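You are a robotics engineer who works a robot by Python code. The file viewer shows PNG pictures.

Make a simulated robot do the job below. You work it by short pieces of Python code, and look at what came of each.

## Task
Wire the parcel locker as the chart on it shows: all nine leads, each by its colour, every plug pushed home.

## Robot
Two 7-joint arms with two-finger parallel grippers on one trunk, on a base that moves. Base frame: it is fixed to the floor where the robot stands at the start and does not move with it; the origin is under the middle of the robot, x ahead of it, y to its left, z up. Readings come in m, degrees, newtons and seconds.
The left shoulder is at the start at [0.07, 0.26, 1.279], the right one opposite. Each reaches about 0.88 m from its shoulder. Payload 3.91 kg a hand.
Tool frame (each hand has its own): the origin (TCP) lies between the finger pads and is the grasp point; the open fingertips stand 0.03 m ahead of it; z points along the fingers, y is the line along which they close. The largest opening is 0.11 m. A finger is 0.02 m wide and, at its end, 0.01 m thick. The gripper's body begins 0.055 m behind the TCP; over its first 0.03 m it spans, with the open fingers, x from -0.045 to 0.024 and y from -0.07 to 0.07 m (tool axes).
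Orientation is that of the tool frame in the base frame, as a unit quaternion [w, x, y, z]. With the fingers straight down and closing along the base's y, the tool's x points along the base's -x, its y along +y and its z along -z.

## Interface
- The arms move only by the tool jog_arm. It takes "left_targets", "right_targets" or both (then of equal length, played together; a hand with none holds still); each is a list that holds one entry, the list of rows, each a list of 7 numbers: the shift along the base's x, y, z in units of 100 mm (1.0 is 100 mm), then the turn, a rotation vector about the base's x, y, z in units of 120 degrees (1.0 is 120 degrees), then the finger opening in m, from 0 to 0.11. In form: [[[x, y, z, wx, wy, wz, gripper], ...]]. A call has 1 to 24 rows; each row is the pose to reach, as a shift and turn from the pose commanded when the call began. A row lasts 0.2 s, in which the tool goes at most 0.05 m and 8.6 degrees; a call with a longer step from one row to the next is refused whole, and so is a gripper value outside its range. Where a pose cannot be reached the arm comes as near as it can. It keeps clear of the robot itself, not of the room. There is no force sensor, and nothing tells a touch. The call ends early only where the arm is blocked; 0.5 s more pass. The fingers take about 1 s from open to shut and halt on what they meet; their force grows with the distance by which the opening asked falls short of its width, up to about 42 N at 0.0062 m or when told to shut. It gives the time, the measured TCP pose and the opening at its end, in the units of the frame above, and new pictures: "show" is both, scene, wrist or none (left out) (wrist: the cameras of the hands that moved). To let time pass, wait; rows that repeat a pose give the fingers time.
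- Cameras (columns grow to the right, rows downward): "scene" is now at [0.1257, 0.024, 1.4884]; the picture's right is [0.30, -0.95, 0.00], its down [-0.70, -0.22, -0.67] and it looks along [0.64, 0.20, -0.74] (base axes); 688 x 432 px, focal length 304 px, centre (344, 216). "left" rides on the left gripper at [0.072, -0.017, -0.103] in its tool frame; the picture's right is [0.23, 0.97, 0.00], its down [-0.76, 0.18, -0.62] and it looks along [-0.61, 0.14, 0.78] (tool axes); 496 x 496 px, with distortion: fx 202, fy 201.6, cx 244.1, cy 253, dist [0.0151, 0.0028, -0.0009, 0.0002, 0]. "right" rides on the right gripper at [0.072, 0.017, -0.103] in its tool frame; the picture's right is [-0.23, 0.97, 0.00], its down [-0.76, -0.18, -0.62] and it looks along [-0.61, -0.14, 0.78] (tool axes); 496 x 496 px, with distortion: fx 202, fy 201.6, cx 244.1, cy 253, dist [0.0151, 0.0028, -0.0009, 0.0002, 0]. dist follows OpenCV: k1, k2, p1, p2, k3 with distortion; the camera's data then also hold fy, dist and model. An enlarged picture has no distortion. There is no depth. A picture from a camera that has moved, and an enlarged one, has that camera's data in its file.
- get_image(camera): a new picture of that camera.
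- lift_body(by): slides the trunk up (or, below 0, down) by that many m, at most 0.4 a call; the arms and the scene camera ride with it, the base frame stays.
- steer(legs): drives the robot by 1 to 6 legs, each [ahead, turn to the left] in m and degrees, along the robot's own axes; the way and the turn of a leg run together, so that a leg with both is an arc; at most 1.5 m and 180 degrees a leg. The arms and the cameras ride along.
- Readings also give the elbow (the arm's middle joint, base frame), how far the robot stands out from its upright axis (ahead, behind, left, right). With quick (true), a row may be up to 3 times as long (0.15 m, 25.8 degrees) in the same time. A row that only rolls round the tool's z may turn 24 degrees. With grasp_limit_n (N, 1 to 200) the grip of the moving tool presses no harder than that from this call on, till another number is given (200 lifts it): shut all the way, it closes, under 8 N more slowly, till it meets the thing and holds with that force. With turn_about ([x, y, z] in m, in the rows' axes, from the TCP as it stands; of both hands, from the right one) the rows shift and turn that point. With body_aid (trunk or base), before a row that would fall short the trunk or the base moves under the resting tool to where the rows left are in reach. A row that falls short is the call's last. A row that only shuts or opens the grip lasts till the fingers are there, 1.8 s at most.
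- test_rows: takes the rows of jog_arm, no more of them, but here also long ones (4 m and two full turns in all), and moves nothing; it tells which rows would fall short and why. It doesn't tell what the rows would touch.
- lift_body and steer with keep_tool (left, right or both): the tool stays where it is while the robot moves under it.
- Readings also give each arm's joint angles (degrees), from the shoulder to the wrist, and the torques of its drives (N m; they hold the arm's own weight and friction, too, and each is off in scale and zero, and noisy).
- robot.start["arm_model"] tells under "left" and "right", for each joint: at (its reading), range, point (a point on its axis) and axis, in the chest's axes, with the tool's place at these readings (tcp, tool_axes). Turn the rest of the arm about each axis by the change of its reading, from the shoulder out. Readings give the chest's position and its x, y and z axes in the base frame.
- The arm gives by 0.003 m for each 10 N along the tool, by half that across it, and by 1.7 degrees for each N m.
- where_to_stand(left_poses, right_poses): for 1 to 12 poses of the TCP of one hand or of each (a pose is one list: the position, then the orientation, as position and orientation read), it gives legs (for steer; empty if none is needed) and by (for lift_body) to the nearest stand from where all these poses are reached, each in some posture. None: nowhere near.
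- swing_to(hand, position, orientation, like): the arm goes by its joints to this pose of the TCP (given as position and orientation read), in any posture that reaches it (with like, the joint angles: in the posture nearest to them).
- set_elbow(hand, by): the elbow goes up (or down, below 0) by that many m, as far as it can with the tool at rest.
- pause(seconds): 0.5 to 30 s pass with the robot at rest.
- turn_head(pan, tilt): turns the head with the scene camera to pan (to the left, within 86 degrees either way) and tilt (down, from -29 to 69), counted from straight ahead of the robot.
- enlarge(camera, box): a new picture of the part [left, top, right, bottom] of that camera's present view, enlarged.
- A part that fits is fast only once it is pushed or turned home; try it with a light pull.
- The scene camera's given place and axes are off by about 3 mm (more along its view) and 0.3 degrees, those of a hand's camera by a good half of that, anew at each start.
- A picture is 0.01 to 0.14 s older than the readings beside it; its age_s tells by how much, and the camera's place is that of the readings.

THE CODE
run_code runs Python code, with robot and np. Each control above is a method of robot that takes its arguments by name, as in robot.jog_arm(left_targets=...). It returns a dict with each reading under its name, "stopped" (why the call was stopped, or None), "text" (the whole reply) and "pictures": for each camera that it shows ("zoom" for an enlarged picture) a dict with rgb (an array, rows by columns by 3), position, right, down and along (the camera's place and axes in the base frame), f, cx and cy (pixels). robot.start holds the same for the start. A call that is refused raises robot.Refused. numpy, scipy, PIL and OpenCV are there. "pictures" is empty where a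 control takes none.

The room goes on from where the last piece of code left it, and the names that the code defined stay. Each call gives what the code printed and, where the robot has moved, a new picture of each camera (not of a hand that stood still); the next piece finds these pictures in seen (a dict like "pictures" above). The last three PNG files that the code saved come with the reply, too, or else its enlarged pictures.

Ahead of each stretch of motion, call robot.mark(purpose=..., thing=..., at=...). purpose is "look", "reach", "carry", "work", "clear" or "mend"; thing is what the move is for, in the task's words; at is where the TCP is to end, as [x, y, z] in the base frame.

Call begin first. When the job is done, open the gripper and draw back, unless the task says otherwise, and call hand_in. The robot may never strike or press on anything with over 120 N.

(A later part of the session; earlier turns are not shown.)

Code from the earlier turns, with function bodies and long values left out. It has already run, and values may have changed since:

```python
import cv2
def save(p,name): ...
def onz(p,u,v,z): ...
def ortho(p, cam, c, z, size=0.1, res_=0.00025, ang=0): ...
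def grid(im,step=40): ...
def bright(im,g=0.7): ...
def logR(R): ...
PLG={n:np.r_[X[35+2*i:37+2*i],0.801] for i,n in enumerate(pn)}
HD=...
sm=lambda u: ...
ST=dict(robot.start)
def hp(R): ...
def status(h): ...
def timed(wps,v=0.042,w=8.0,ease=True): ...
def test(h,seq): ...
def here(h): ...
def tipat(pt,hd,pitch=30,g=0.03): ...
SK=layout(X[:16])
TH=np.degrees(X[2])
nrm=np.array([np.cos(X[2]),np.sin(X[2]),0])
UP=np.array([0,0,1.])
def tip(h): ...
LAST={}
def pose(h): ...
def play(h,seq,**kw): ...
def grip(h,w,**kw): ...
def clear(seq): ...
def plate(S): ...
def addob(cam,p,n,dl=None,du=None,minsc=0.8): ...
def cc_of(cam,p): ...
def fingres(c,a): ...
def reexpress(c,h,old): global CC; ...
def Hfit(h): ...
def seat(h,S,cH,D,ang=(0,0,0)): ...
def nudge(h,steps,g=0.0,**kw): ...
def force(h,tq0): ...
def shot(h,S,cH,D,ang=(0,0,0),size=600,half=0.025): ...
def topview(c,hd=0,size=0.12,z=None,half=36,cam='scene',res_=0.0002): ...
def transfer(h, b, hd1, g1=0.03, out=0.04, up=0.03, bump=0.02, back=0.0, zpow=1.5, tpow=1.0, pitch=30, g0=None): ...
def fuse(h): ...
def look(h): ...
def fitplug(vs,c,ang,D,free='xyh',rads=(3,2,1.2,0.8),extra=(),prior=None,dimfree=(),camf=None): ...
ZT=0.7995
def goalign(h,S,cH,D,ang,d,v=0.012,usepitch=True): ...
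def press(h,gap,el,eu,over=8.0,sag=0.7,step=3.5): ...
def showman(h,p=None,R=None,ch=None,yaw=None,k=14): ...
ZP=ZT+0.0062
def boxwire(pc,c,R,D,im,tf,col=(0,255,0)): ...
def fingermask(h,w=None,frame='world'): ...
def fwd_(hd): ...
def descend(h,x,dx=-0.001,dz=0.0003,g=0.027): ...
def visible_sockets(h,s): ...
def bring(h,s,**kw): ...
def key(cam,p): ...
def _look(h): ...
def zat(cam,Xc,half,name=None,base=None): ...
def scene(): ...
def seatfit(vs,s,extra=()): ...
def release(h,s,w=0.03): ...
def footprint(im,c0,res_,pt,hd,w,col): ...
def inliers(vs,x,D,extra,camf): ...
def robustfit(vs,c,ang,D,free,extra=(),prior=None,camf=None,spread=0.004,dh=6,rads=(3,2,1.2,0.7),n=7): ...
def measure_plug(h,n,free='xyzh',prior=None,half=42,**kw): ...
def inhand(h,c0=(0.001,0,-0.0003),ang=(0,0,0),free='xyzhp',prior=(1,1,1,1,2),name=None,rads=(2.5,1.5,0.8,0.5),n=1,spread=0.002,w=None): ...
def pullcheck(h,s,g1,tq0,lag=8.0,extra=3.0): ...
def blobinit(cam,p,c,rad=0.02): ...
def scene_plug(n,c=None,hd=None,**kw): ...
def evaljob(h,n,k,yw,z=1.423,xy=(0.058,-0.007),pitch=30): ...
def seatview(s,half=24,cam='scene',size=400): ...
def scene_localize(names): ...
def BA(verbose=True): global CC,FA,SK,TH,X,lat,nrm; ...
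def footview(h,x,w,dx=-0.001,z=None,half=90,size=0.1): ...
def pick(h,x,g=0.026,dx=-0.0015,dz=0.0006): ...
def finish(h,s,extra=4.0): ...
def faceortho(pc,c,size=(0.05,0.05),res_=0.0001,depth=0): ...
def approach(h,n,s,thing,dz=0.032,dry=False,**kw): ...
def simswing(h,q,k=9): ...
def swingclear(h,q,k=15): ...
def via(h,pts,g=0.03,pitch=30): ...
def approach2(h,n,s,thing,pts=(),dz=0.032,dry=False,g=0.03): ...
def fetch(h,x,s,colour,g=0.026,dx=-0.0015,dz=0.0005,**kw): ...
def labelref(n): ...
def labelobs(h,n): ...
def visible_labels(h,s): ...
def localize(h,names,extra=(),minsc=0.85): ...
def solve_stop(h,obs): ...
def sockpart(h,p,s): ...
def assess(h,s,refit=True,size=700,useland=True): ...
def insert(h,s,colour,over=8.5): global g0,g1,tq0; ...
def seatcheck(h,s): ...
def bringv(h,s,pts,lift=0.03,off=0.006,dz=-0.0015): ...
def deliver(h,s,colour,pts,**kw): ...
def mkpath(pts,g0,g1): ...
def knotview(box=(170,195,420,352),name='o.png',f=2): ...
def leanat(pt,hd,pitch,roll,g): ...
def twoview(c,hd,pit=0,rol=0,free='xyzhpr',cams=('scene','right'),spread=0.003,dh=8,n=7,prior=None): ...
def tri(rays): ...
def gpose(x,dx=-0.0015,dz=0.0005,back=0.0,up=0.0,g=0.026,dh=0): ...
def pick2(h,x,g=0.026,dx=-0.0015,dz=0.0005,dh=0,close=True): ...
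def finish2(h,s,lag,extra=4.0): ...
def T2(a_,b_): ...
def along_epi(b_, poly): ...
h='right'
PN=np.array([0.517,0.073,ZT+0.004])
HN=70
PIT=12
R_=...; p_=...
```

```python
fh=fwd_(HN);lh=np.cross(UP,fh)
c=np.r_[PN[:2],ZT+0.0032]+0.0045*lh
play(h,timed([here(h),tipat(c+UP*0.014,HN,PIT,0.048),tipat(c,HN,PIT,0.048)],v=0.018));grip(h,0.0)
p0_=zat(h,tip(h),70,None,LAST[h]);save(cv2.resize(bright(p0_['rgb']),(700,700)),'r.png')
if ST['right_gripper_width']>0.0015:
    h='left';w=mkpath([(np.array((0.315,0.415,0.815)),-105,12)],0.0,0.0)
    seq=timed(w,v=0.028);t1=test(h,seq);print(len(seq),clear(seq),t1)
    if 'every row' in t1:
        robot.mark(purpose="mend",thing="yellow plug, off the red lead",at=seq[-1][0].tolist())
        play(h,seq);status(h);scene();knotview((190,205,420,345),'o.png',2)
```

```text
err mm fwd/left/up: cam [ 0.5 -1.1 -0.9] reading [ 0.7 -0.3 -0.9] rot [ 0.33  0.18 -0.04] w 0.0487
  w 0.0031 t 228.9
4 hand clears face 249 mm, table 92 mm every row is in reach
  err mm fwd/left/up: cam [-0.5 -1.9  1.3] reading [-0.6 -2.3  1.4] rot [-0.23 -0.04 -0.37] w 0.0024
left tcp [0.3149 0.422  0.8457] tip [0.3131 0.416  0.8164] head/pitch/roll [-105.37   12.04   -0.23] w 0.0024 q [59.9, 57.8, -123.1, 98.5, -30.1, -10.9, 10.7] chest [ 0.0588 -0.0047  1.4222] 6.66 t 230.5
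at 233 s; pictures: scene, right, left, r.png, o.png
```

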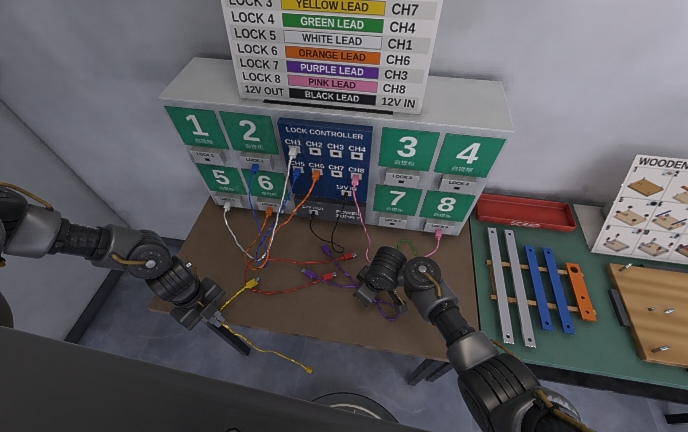

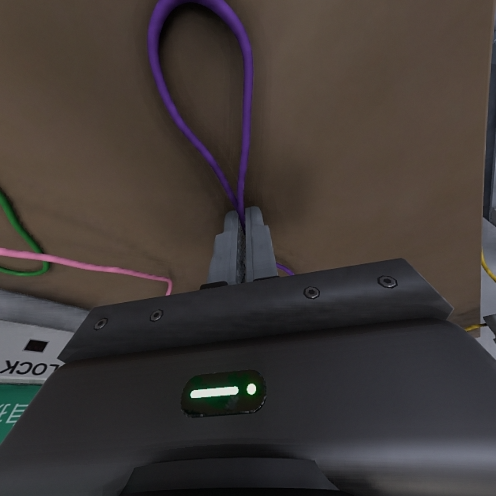

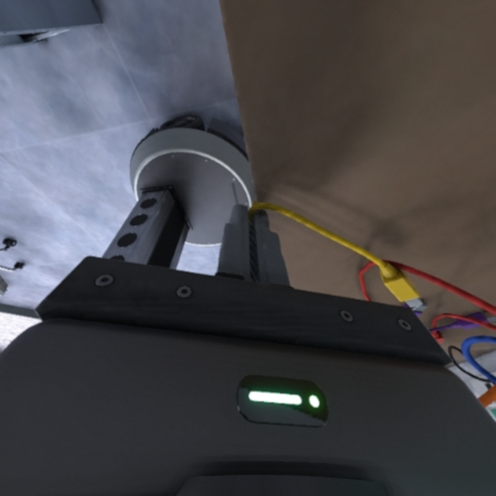

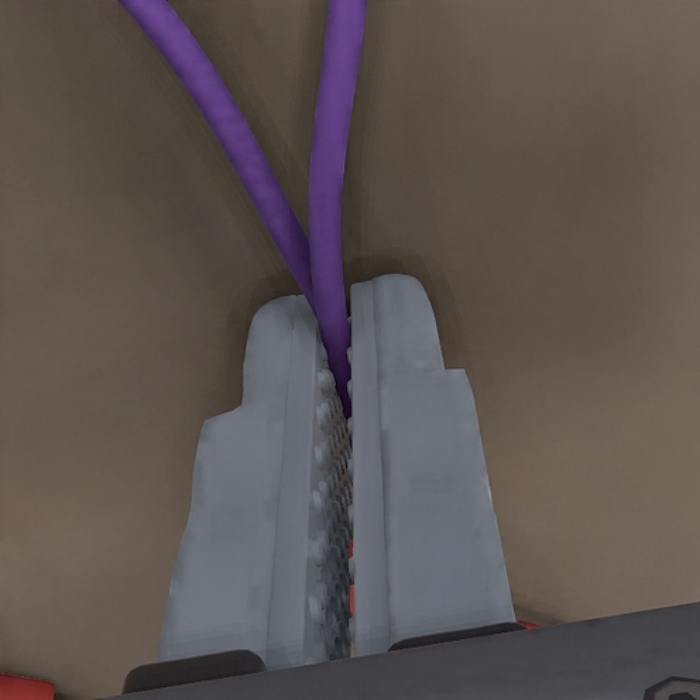

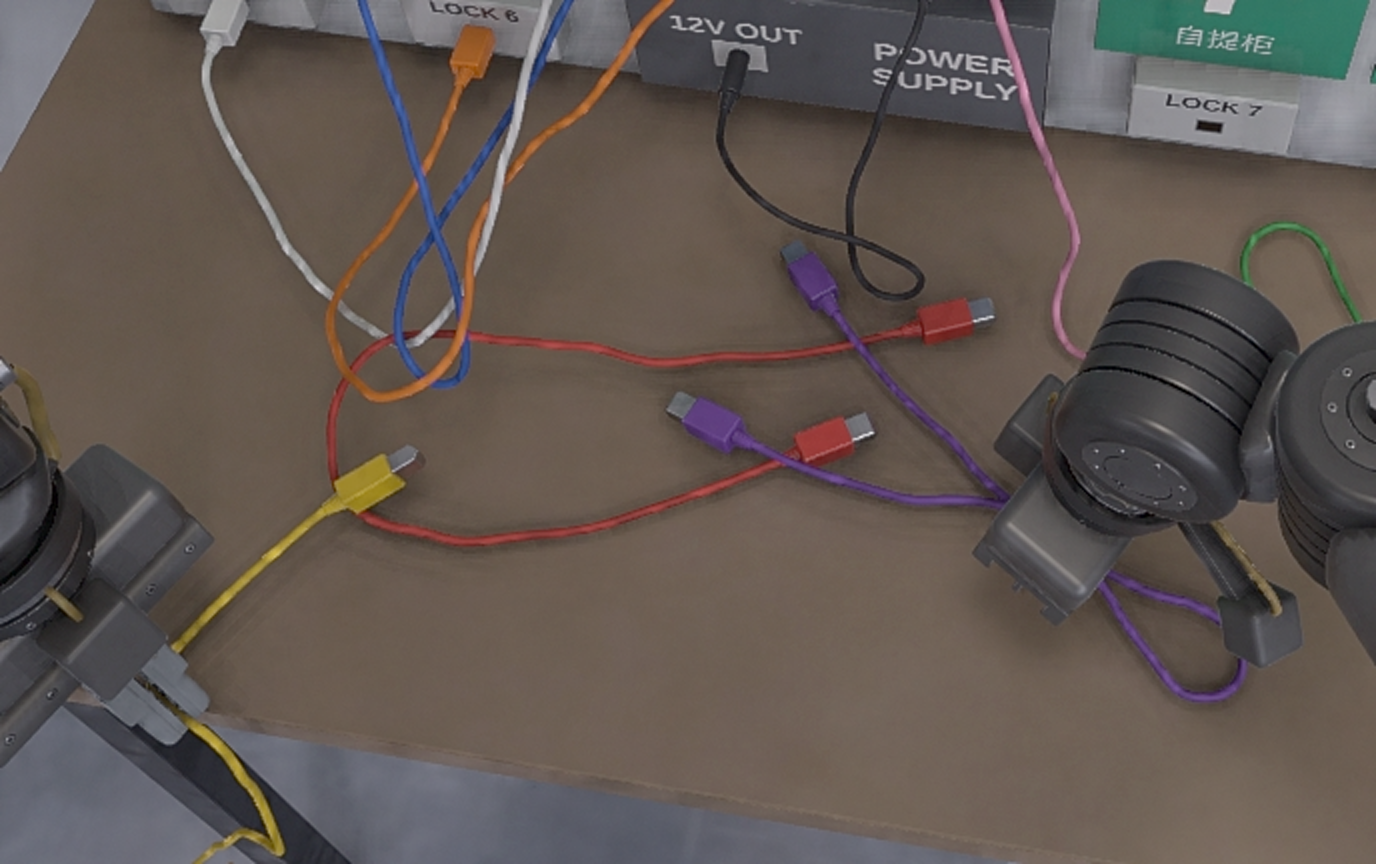

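```python
h='right'
w=mkpath([(np.array((0.522,0.088,0.87)),70,12),(np.array((0.535,0.12,0.97)),70,12),(np.array((0.53,0.10,1.045)),70,12),(np.array((0.51,-0.13,1.055)),70,12)],0.0,0.0)
seq=timed(w,v=0.035);t1=test(h,seq);print(len(seq),clear(seq),t1)
if 'every row' in t1:
    robot.mark(purpose="carry",thing="purple lead, off the red lead",at=seq[-1][0].tolist())
    play(h,seq);status(h);scene();knotview((190,205,450,360),'o.png',2)
```

```text
16 hand clears face 114 mm, table 97 mm every row is in reach
  err mm fwd/left/up: cam [ 1.2 -2.  -0.1] reading [ 1.6 -1.9 -1.1] rot [ 0.07 -0.01 -0.07] w 0.0031
right tcp [ 0.5102 -0.1354  1.0843] tip [ 0.5123 -0.1295  1.055 ] head/pitch/roll [69.93 12.01  0.07] w 0.0031 q [84.6, 36.2, -101.0, 123.1, -69.0, -15.9, 110.4] chest [ 0.0593 -0.0054  1.4245] 6.67 t 244.0
at 245 s; pictures: scene, right, o.png
```

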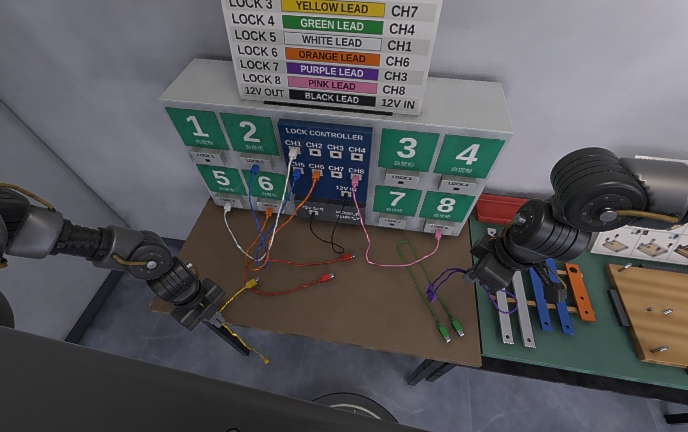

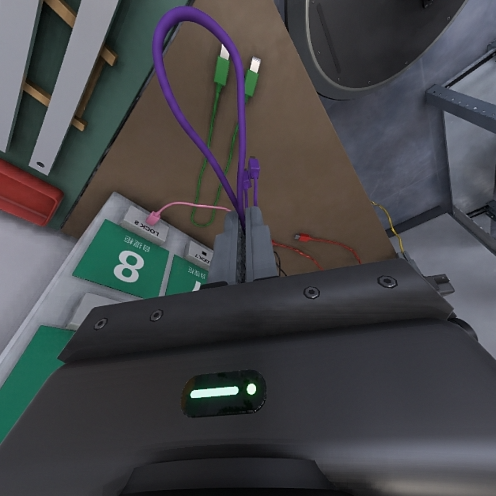

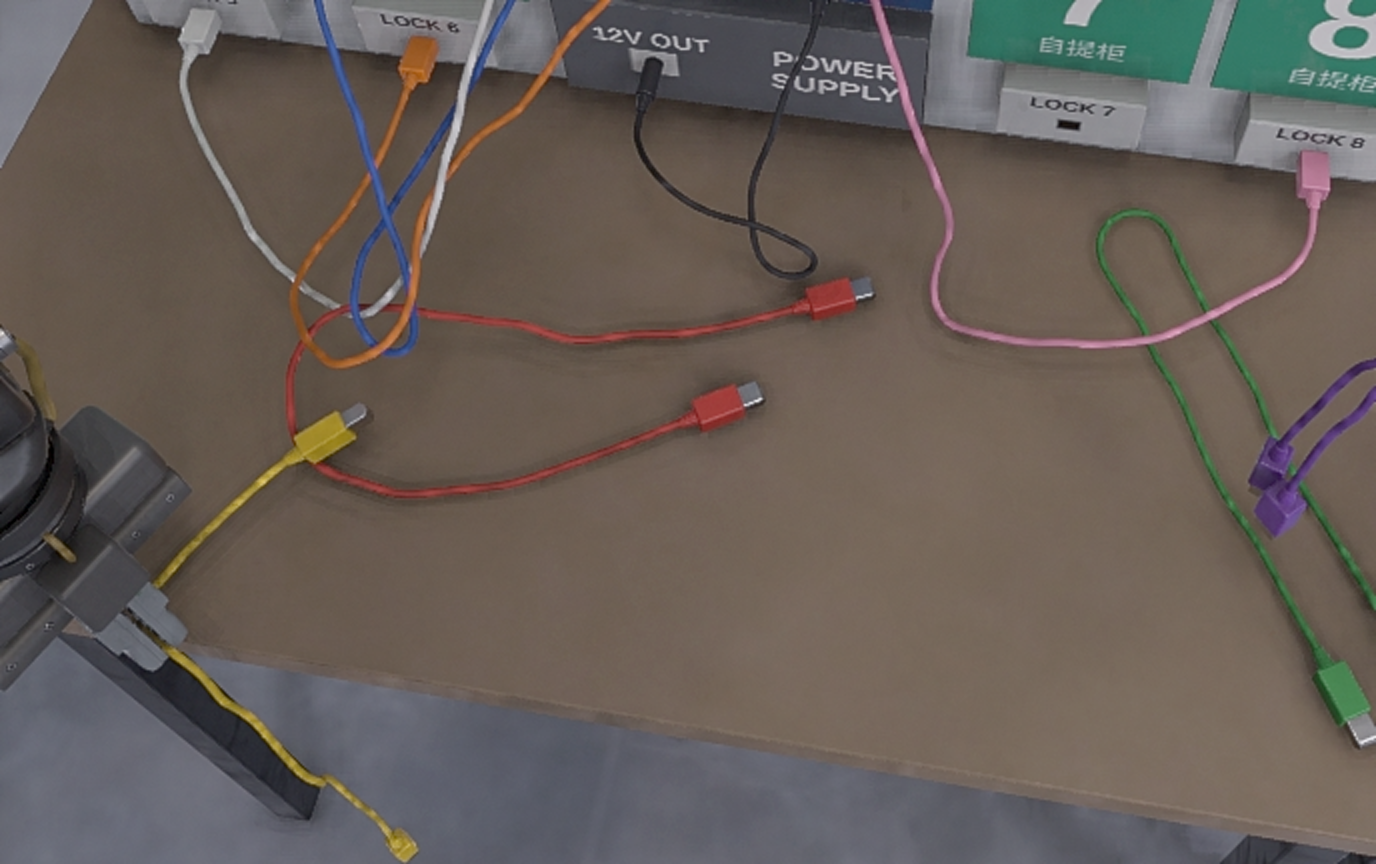

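```python
h='left'
w=mkpath([(np.array((0.355,0.365,0.845)),-108,12),(np.array((0.425,0.275,0.90)),-110,12)],0.0,0.0)
seq=timed(w,v=0.03);t1=test(h,seq);print(len(seq),clear(seq),t1)
if 'every row' in t1:
    robot.mark(purpose="mend",thing="yellow plug, off the red lead",at=seq[-1][0].tolist())
    play(h,seq);status(h);scene();knotview((200,205,400,345),'o.png',2)
```

```text
8 hand clears face 173 mm, table 101 mm every row is in reach
  err mm fwd/left/up: cam [ 1.   0.4 -0.5] reading [ 1.3  0.  -0.8] rot [-0.19 -0.22  0.16] w 0.0022
left tcp [0.4272 0.2798 0.9288] tip [0.4249 0.2739 0.8995] head/pitch/roll [-109.84   12.22   -0.19] w 0.0022 q [73.2, 39.0, -117.0, 104.5, -48.8, -11.4, 33.7] chest [ 0.0591 -0.0054  1.4206] 6.67 t 247.1
at 248 s; pictures: scene, left, o.png
```

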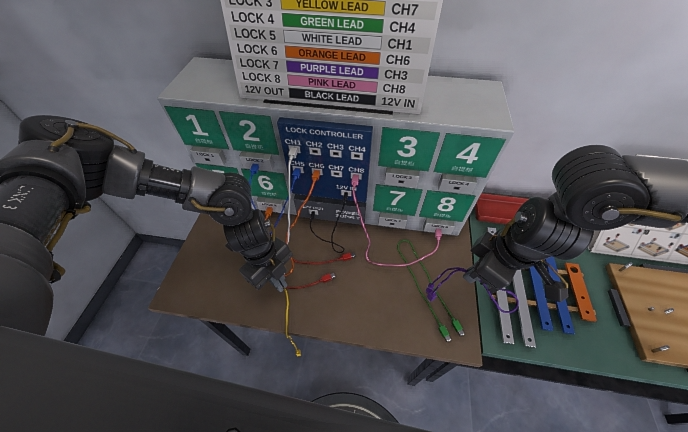

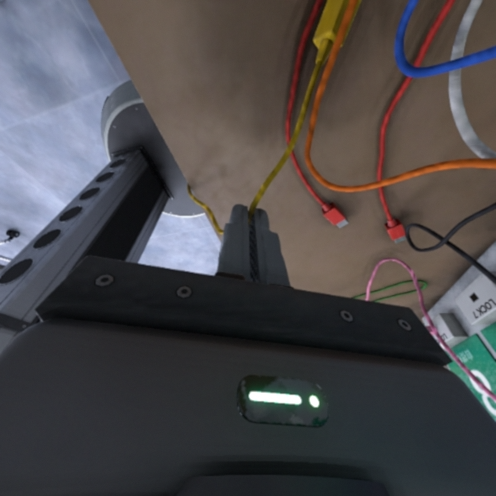

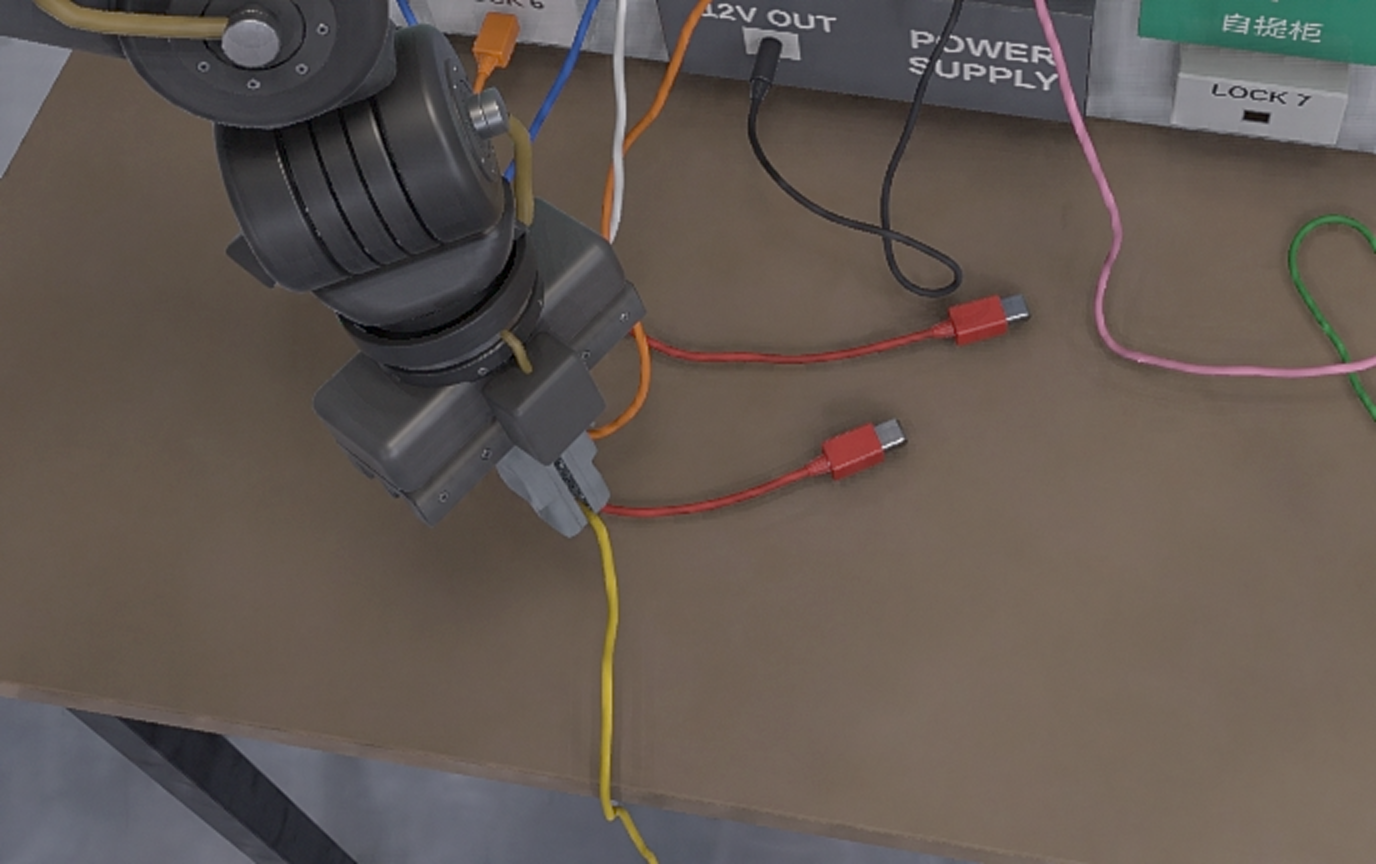

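```python
z=robot.enlarge(camera='left',box=[240,0,460,220]);save(cv2.resize(bright(z['pictures']['zoom']['rgb']),None,fx=2,fy=2,interpolation=cv2.INTER_CUBIC),'o.png')
look('right');z=robot.enlarge(camera='right',box=[330,180,496,346]);save(cv2.resize(bright(z['pictures']['zoom']['rgb']),None,fx=2,fy=2,interpolation=cv2.INTER_CUBIC),'r.png')
```

```text
at 248 s; pictures: o.png, r.png
```

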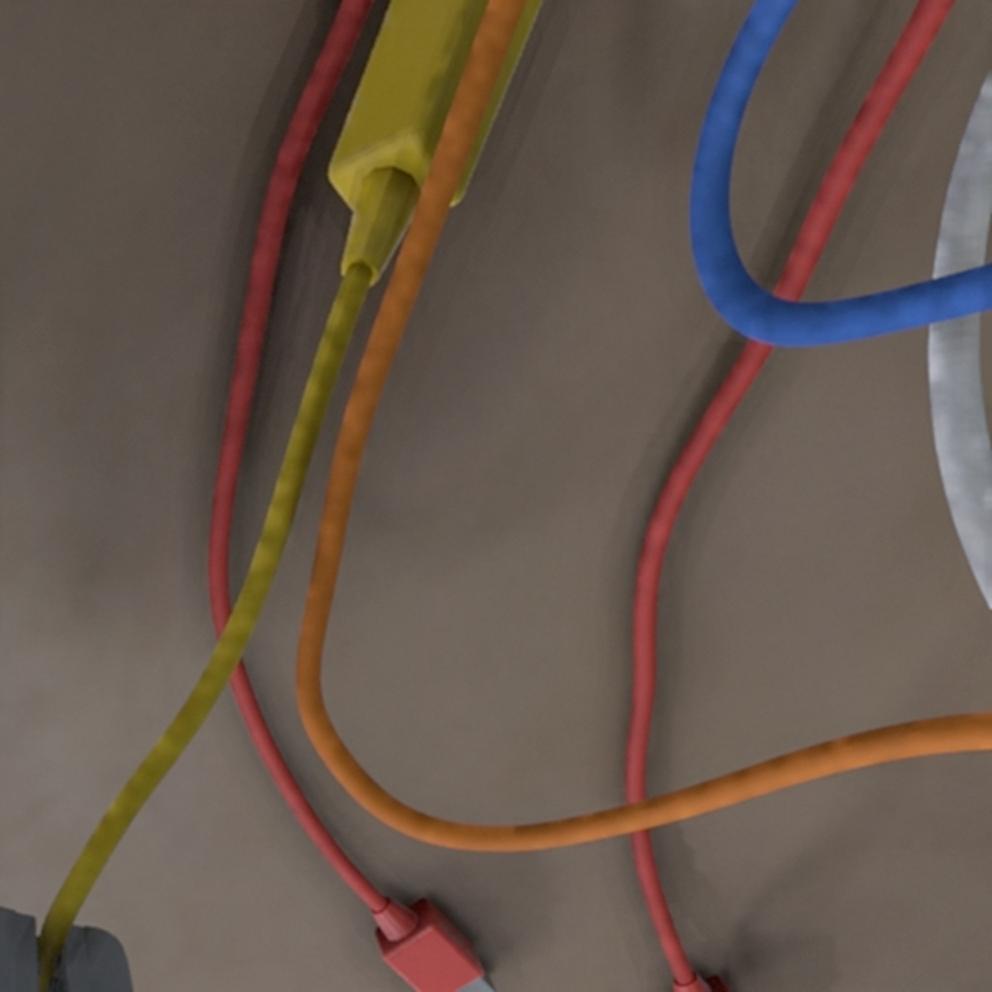

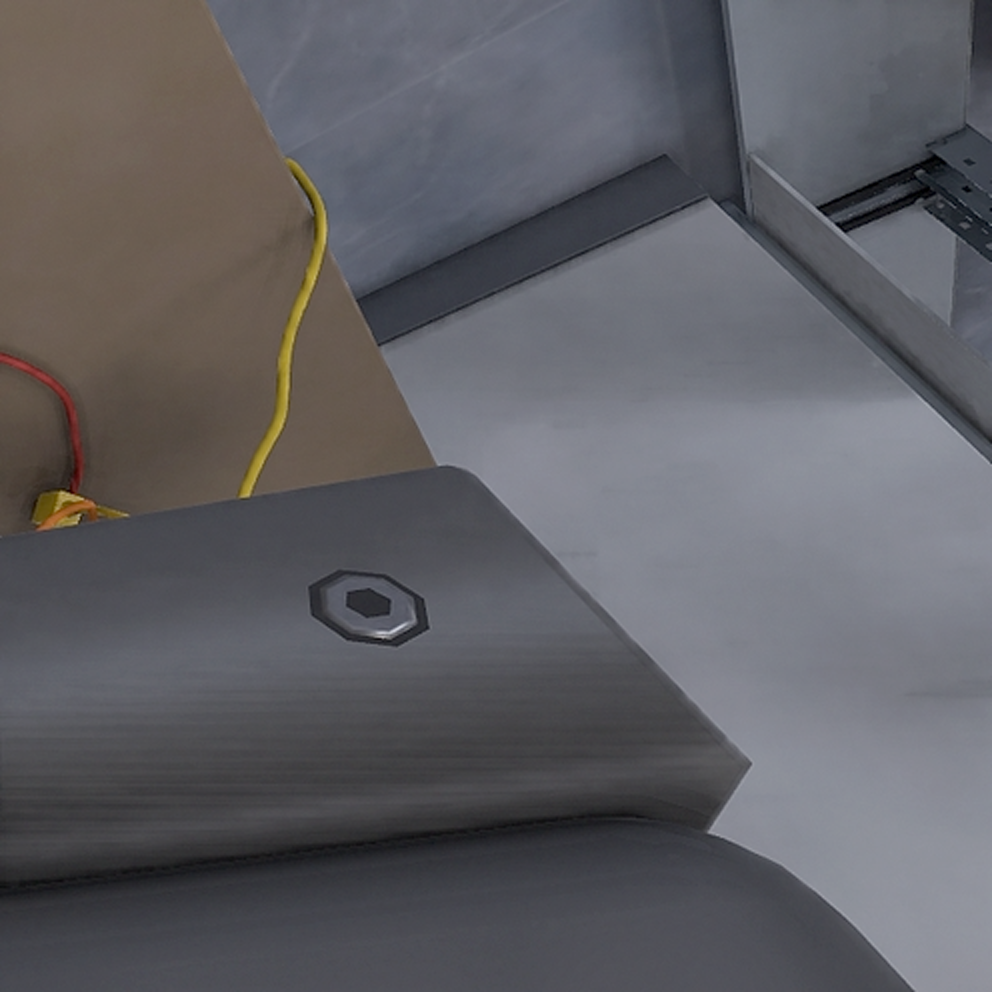

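```python
done=False
for top,ht,pt in (((0.43,0.20,1.30),-100,12),((0.45,0.20,1.30),-100,0),((0.45,0.22,1.30),-90,20),((0.45,0.25,1.30),-110,30)):
    w=mkpath([(np.array((0.40,0.27,0.97)),-108,12),(np.array((0.39,0.25,1.12)),(ht-108)/2,(pt+12)/2),(np.array(top),ht,pt)],0.0,0.0)
    seq=timed(w,v=0.035);t1=test(h,seq);print(top,len(seq),clear(seq),t1[:160])
    if 'every row' in t1:
        robot.mark(purpose="mend",thing="yellow lead, back onto the table",at=seq[-1][0].tolist())
        play(h,seq);status(h);scene();knotview((200,205,420,360),'o.png',2);break
```

```text
(0.43, 0.2, 1.3) 14 hand clears face 181 mm, table 193 mm every row is in reach
  err mm fwd/left/up: cam [ 0.2  2.9 -0.9] reading [ 0.7  2.4 -0.7] rot [0.36 0.38 0.03] w 0.0024
left tcp [0.4339 0.2054 1.3284] tip [0.433  0.1994 1.299 ] head/pitch/roll [-99.97  11.62   0.36] w 0.0024 q [122.3, 35.7, -96.6, 129.5, -69.6, 29.5, 83.8] chest [ 0.0588 -0.0057  1.423 ] 6.67 t 250.7
at 253 s; pictures: scene, left, o.png
```

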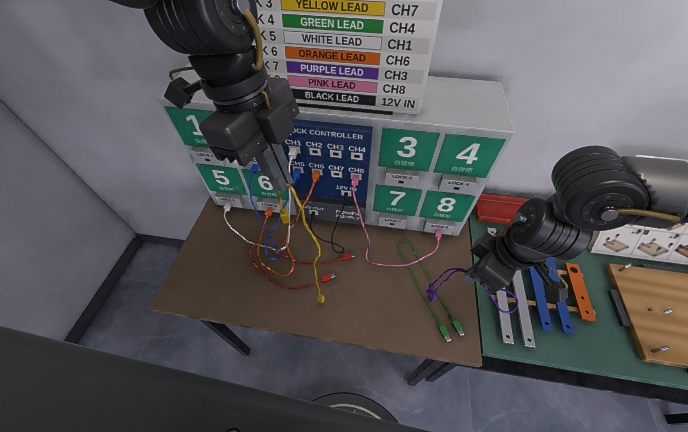

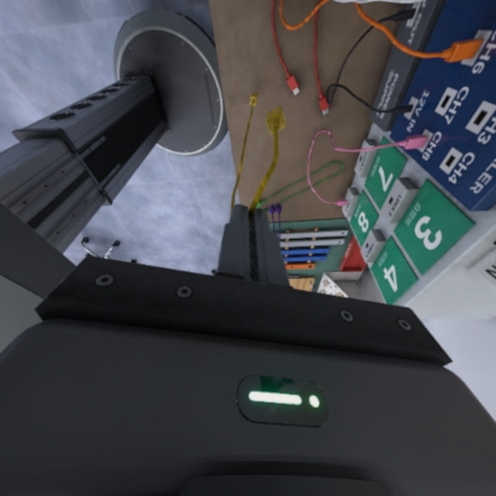

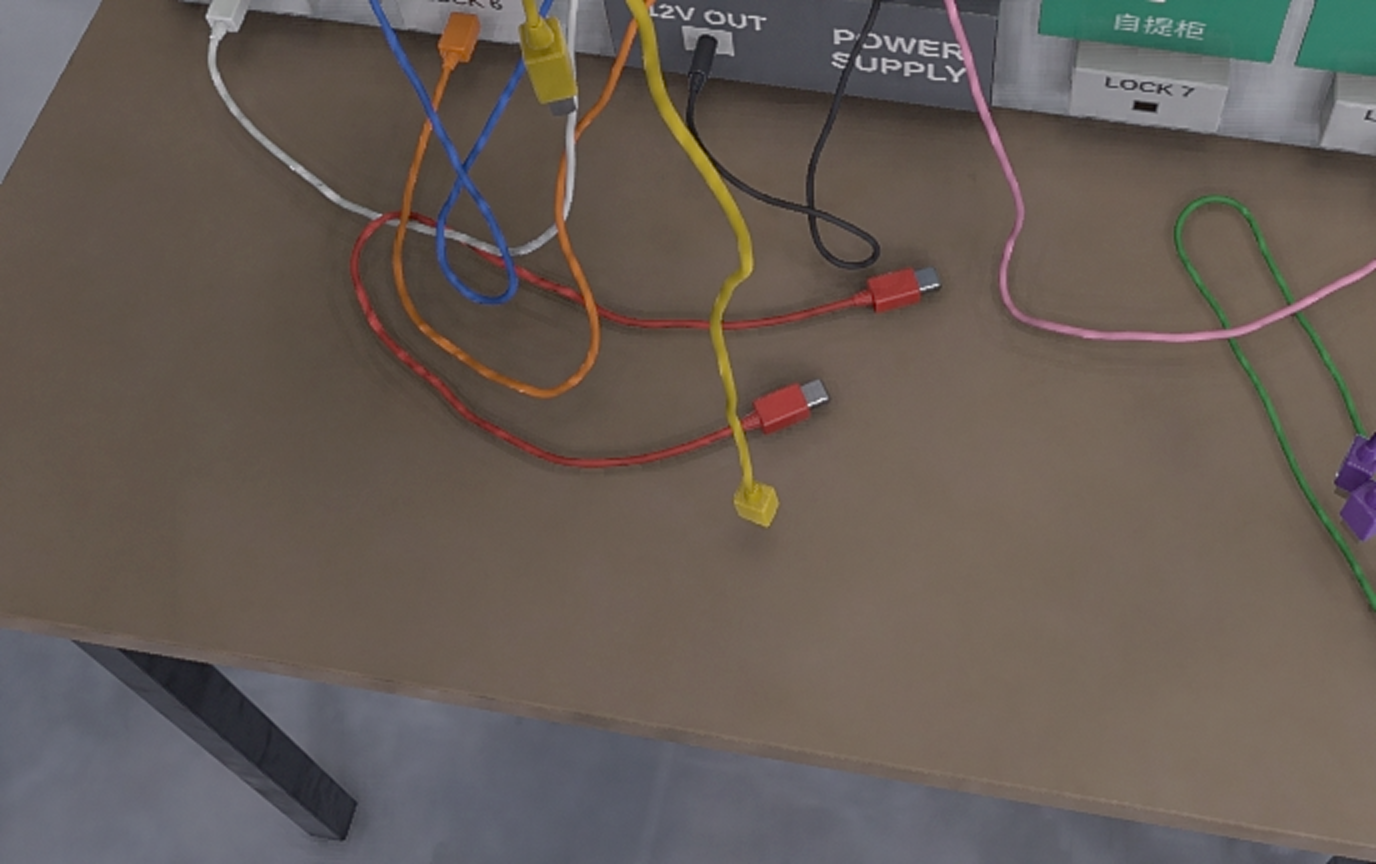

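```python
w=mkpath([(np.array((0.435,0.14,1.245)),-100,12),(np.array((0.425,0.25,1.17)),-104,12),(np.array((0.415,0.42,1.06)),-116,12),(np.array((0.42,0.53,0.925)),-128,12),(np.array((0.395,0.495,0.807)),-130,12)],0.0,0.0)
seq=timed(w,v=0.035);t1=test(h,seq);print(len(seq),clear(seq),t1[:160])
if 'every row' in t1:
    robot.mark(purpose="carry",thing="yellow lead, laid aside at the front left",at=seq[-1][0].tolist())
    play(h,seq);status(h);scene();knotview((140,205,400,350),'o.png',2)
```

```text
23 hand clears face 114 mm, table 86 mm every row is in reach
  err mm fwd/left/up: cam [ 1.4 -2.7 -0.2] reading [ 2.5 -2.9 -0.1] rot [-0.05 -0.14 -0.09] w 0.0026
left tcp [0.396  0.5004 0.8361] tip [0.392  0.4956 0.8068] head/pitch/roll [-130.09   12.14   -0.05] w 0.0026 q [62.6, 49.8, -120.3, 71.9, -40.5, 8.5, -21.2] chest [ 0.0596 -0.0061  1.4242] 6.67 t 260.1
at 260 s; pictures: scene, left, o.png
```

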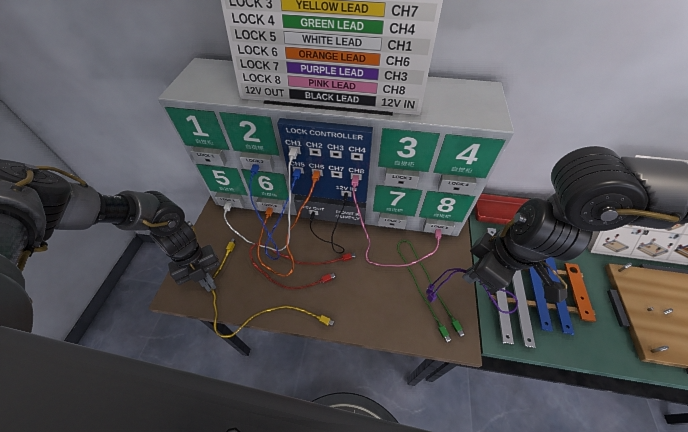

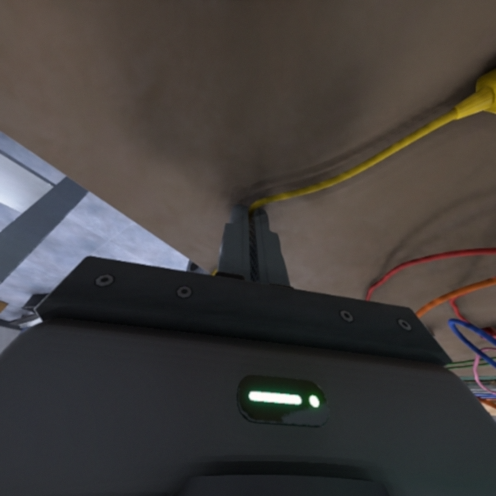

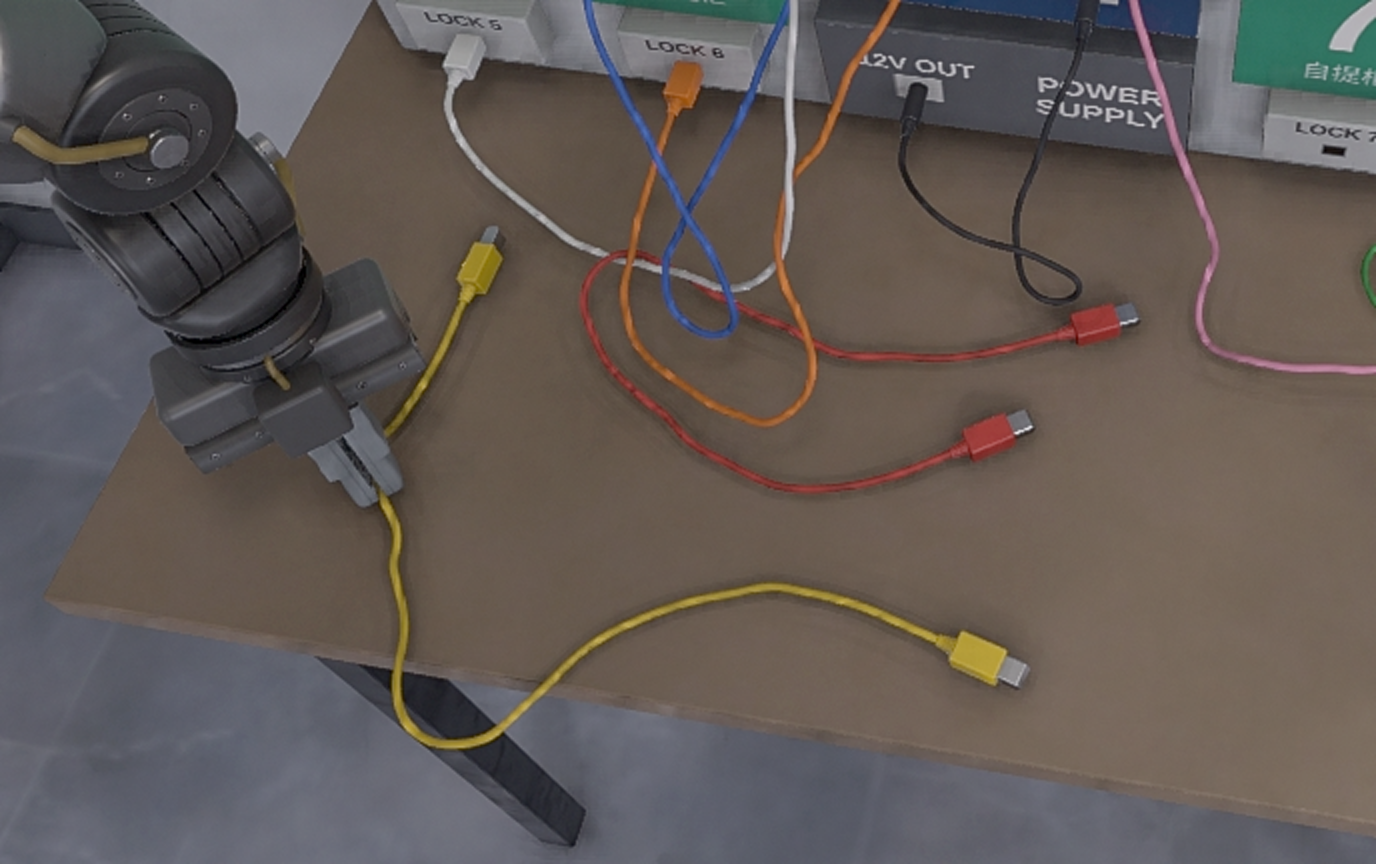

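```python
c=onz(cc_of('scene',LAST['scene']),231,245,ZT+0.008);print(c)
res_=[]
for ro in (0,45,90,-45):
    x,im=twoview(c,15,0,ro,cams=('scene',),free='xyhr',prior=[10,10,20,20]);res_.append(im)
p=zat('scene',c,14,None,LAST['scene'])
z=robot.enlarge(camera='left',box=[416,50,496,130])['pictures']['zoom']
save(np.hstack([cv2.resize(bright(p['rgb']),(955,600),interpolation=cv2.INTER_CUBIC),cv2.resize(bright(z['rgb']),(600,600))]),'o.png');save(np.hstack(res_),'r.png')
```

```text
[0.5337 0.5173 0.8075]
   [0.5294 0.5154 0.8075] [6.3 0.  8.3] (np.float64(25.2), 0.43, 35, array([0.17, 0.06, 0.32, 1.4 ]))
   [0.5298 0.5155 0.8075] [ 6.3  0.  49. ] (np.float64(30.5), 0.41, 40, array([0.11, 0.06, 0.29, 1.27]))
   [0.5284 0.5153 0.8075] [ 7.   0.  81.8] (np.float64(45.0), 0.26, 52, array([0.06, 0.05, 0.23, 0.76]))
   [0.5301 0.5156 0.8075] [  7.    0.  -24.5] (np.float64(23.4), 0.14, 31, array([0.16, 0.05, 0.27, 1.05]))
at 260 s; pictures: o.png, r.png
```

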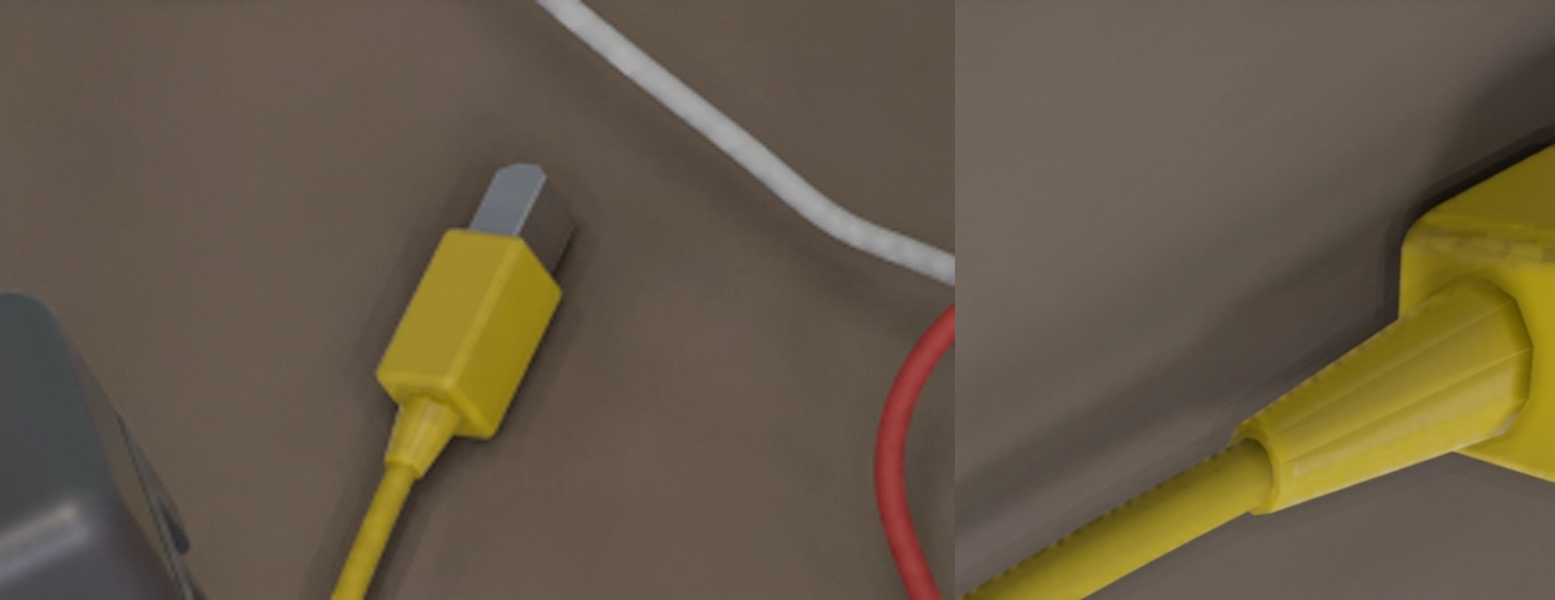

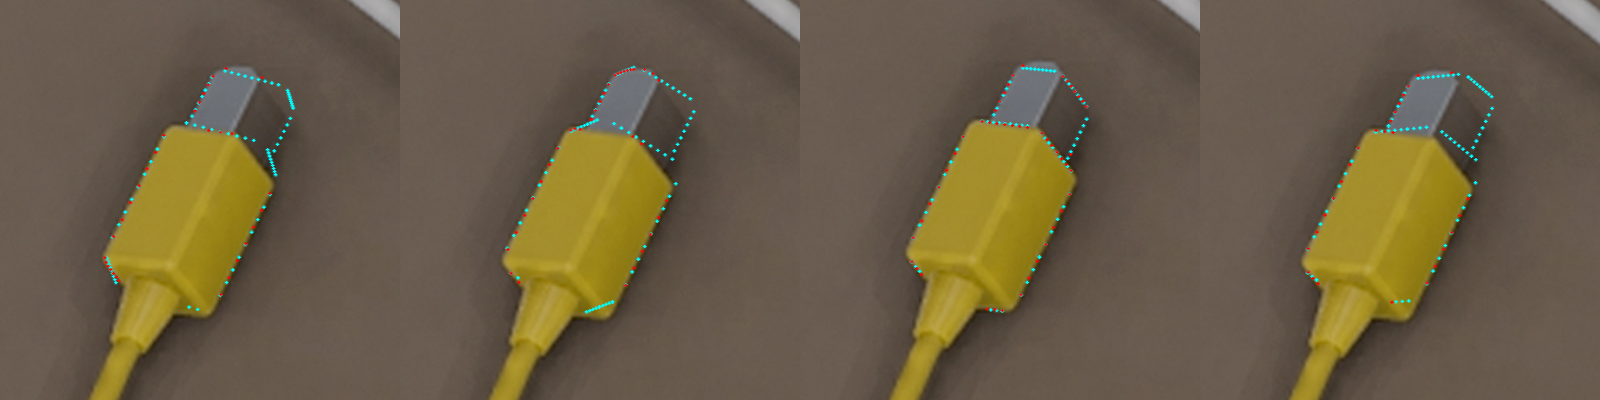

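```python
for ro in (40,35,30):
    end=leanat((0.425,0.555,0.818),-120,12,ro,0.0)
    seq=timed([here(h),end],v=0.025);t1=test(h,seq);print(ro,len(seq),clear(seq),t1[:160])
    if 'every row' in t1:
        play(h,seq);status(h);scene();knotview((140,205,400,350),'o.png',2);break
```

```text
40 7 hand clears face 147 mm, table 33 mm every row is in reach
  err mm fwd/left/up: cam [-1.   0.9  0.5] reading [0.3 1.2 1.2] rot [ 0.05 -0.17 -0.19] w 0.0026
left tcp [0.4131 0.5702 0.841 ] tip [0.4262 0.5553 0.8185] head/pitch/roll [-120.04   15.81   40.05] w 0.0026 q [37.4, 59.9, -101.7, 54.3, 3.7, 39.1, -25.6] chest [ 0.0594 -0.006   1.4242] 6.67 t 262.2
at 262 s; pictures: scene, left, o.png
```

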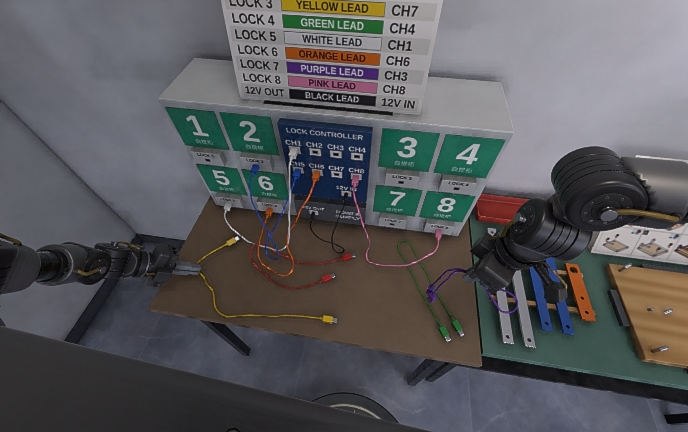

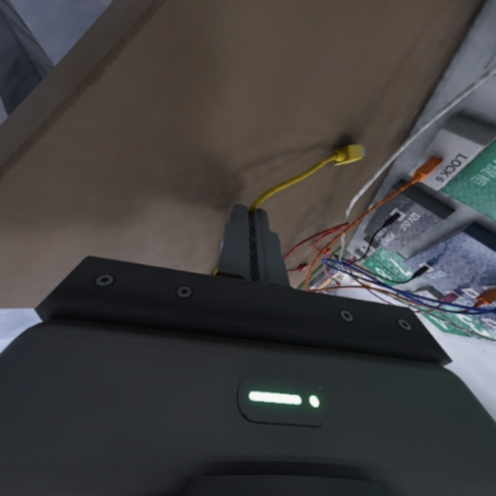

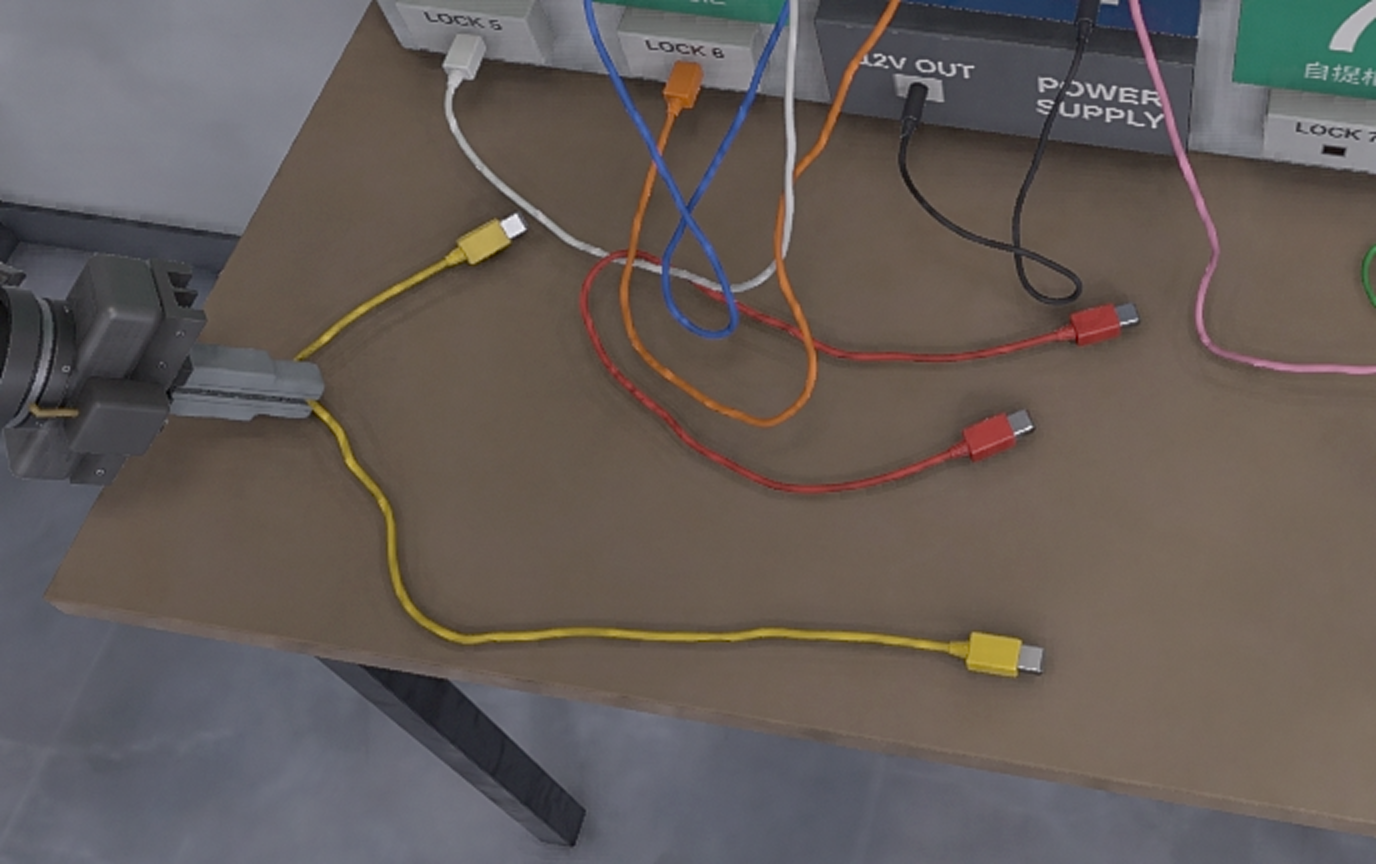

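```python
scene_localize(['L7','L3','C7','C3','L4'])
cs=cc_of('scene',LAST['scene'])
ims=[scene_plug('r2',onz(cs,328,279,ZP),-58),scene_plug('r1',onz(cs,346,258,ZP),-68)]
save(np.hstack(ims),'r.png')
n='r2';s='L1';HG=HD[n]+7
print(HG,evaljob('left','r2','L1',6.67)[0],evaljob('left','r1','C2',6.67)[0])
def mkpath2(pts,g0,g1,ga=0.3,gb=0.4):
    from scipy.interpolate import PchipInterpolator
    R0=pose(h)[1];f0=np.cross(R0[:,1],UP);hd=np.degrees(np.arctan2(f0[1],f0[0]))
    from scipy.optimize import least_squares
    r_=least_squares(lambda v:logR(leanat((0,0,0),v[0],v[1],v[2],0)[1]@R0.T),hp(R0)).x
    P_=np.array([np.r_[tip(h),r_]]+[np.r_[p,hd_,pi_,ro_] for p,hd_,pi_,ro_ in pts]);d=np.r_[0,np.cumsum(np.maximum(np.linalg.norm(np.diff(P_[:,:3],axis=0),axis=1)/0.042,np.linalg.norm(np.diff(P_[:,3:],axis=0),axis=1)/8))]
    f_=PchipInterpolator(d,P_);out=[here(h)]
    for u in np.linspace(0,1,49)[1:]: q=f_(u*d[-1]);out.append(leanat(q[:3],q[3],q[4],q[5],g0+(g1-g0)*sm((u-ga)/gb)))
    return out
a=tip(h);pre=PLG[n]+UP*0.032
w=mkpath2([(a-0.03*pose(h)[1][:,2]+UP*0.012,-118,12,36),(np.array((0.41,0.44,0.915)),-90,18,10),(np.array((0.47,0.25,0.905)),-60,26,0),(pre,HG,30,0)],0.016,0.03)
seq=timed(w);w2_=[tipat(PLG[n],HG),tipat(pre,HG),tipat((0.47,0.3,0.94),-35),tipat((0.50,0.48,1.03),-5),tipat(SK[s]-0.05*nrm,TH),tipat(SK[s]-0.005*nrm,TH)]
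t1=test(h,seq+w2_[:1]);t2=test(h,timed(w+w2_));print(len(seq),clear(seq),t1[:150],'|',t2[:200])
if 'every row' in t1 and 'every row' in t2:
    robot.mark(purpose="clear",thing="yellow lead",at=(pose(h)[0]+UP*0.03).tolist());grip(h,0.016)
    robot.mark(purpose="reach",thing="red lead, first plug",at=tipat(PLG[n],HG)[0].tolist())
    play(h,seq);status(h);x,im=measure_plug(h,n);save(np.hstack([cv2.resize(im,(600,600)),footview(h,x,0.024)]),'o.png')
```

```text
scene L7 score 0.95 left/up [-0.02 -0.1 ] size [13.    9.07]
   scene L3 score 0.96 left/up [ 0.04 -0.12] size [13.    9.02]
   scene C7 score 0.94 left/up [-0.14 -0.15] size [13.25  9.16]
   scene C3 score 0.93 left/up [-0.11 -0.16] size [13.32  9.11]
   scene L4 score 0.96 left/up [-0.1  -0.11] size [13.01  9.  ]
  stop offset [-0.06  0.07  0.16  0.04  0.    0.01] res [ 0.2  0.1  0.5  0.  -0.3 -0.1 -0.1 -0.1 -0.3  0. ]
   r2 [  0.5218   0.1939   0.8057 -47.6519] (np.float64(40.8), 0.41, 52, array([0.06, 0.05, 0.27]))
   r1 [  0.6065   0.1599   0.8057 -54.8625] (np.float64(41.0), 0.35, 52, array([0.07, 0.05, 0.3 ]))
-40.65191925133427 28.182572066606472 8.551227625750897
15 hand clears face 138 mm, table 53 mm every row is in reach | every row is in reach
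  w 0.0164 t 263.0
  err mm fwd/left/up: cam [-2.1  0.6  0.3] reading [-1.9  0.1  0.7] rot [-0.32  0.38  0.16] w 0.0307
left tcp [0.5092 0.2056 0.8639] tip [0.5204 0.1958 0.8379] head/pitch/roll [-40.49  29.63  -0.33] w 0.0307 q [47.9, 36.2, -96.0, 92.8, -22.7, -29.6, 72.3] chest [ 0.0592 -0.0052  1.4215] 6.67 t 266.5
   r2 at [0.5229 0.1938 0.8056] shift mm [ 1.1 -0.1 -0.1] ang [-47.5   0.    0. ] (np.float64(46.3), 0.21, 55, array([0.29, 0.19, 0.25, 0.15]))
at 267 s; pictures: scene, left, r.png, o.png
```

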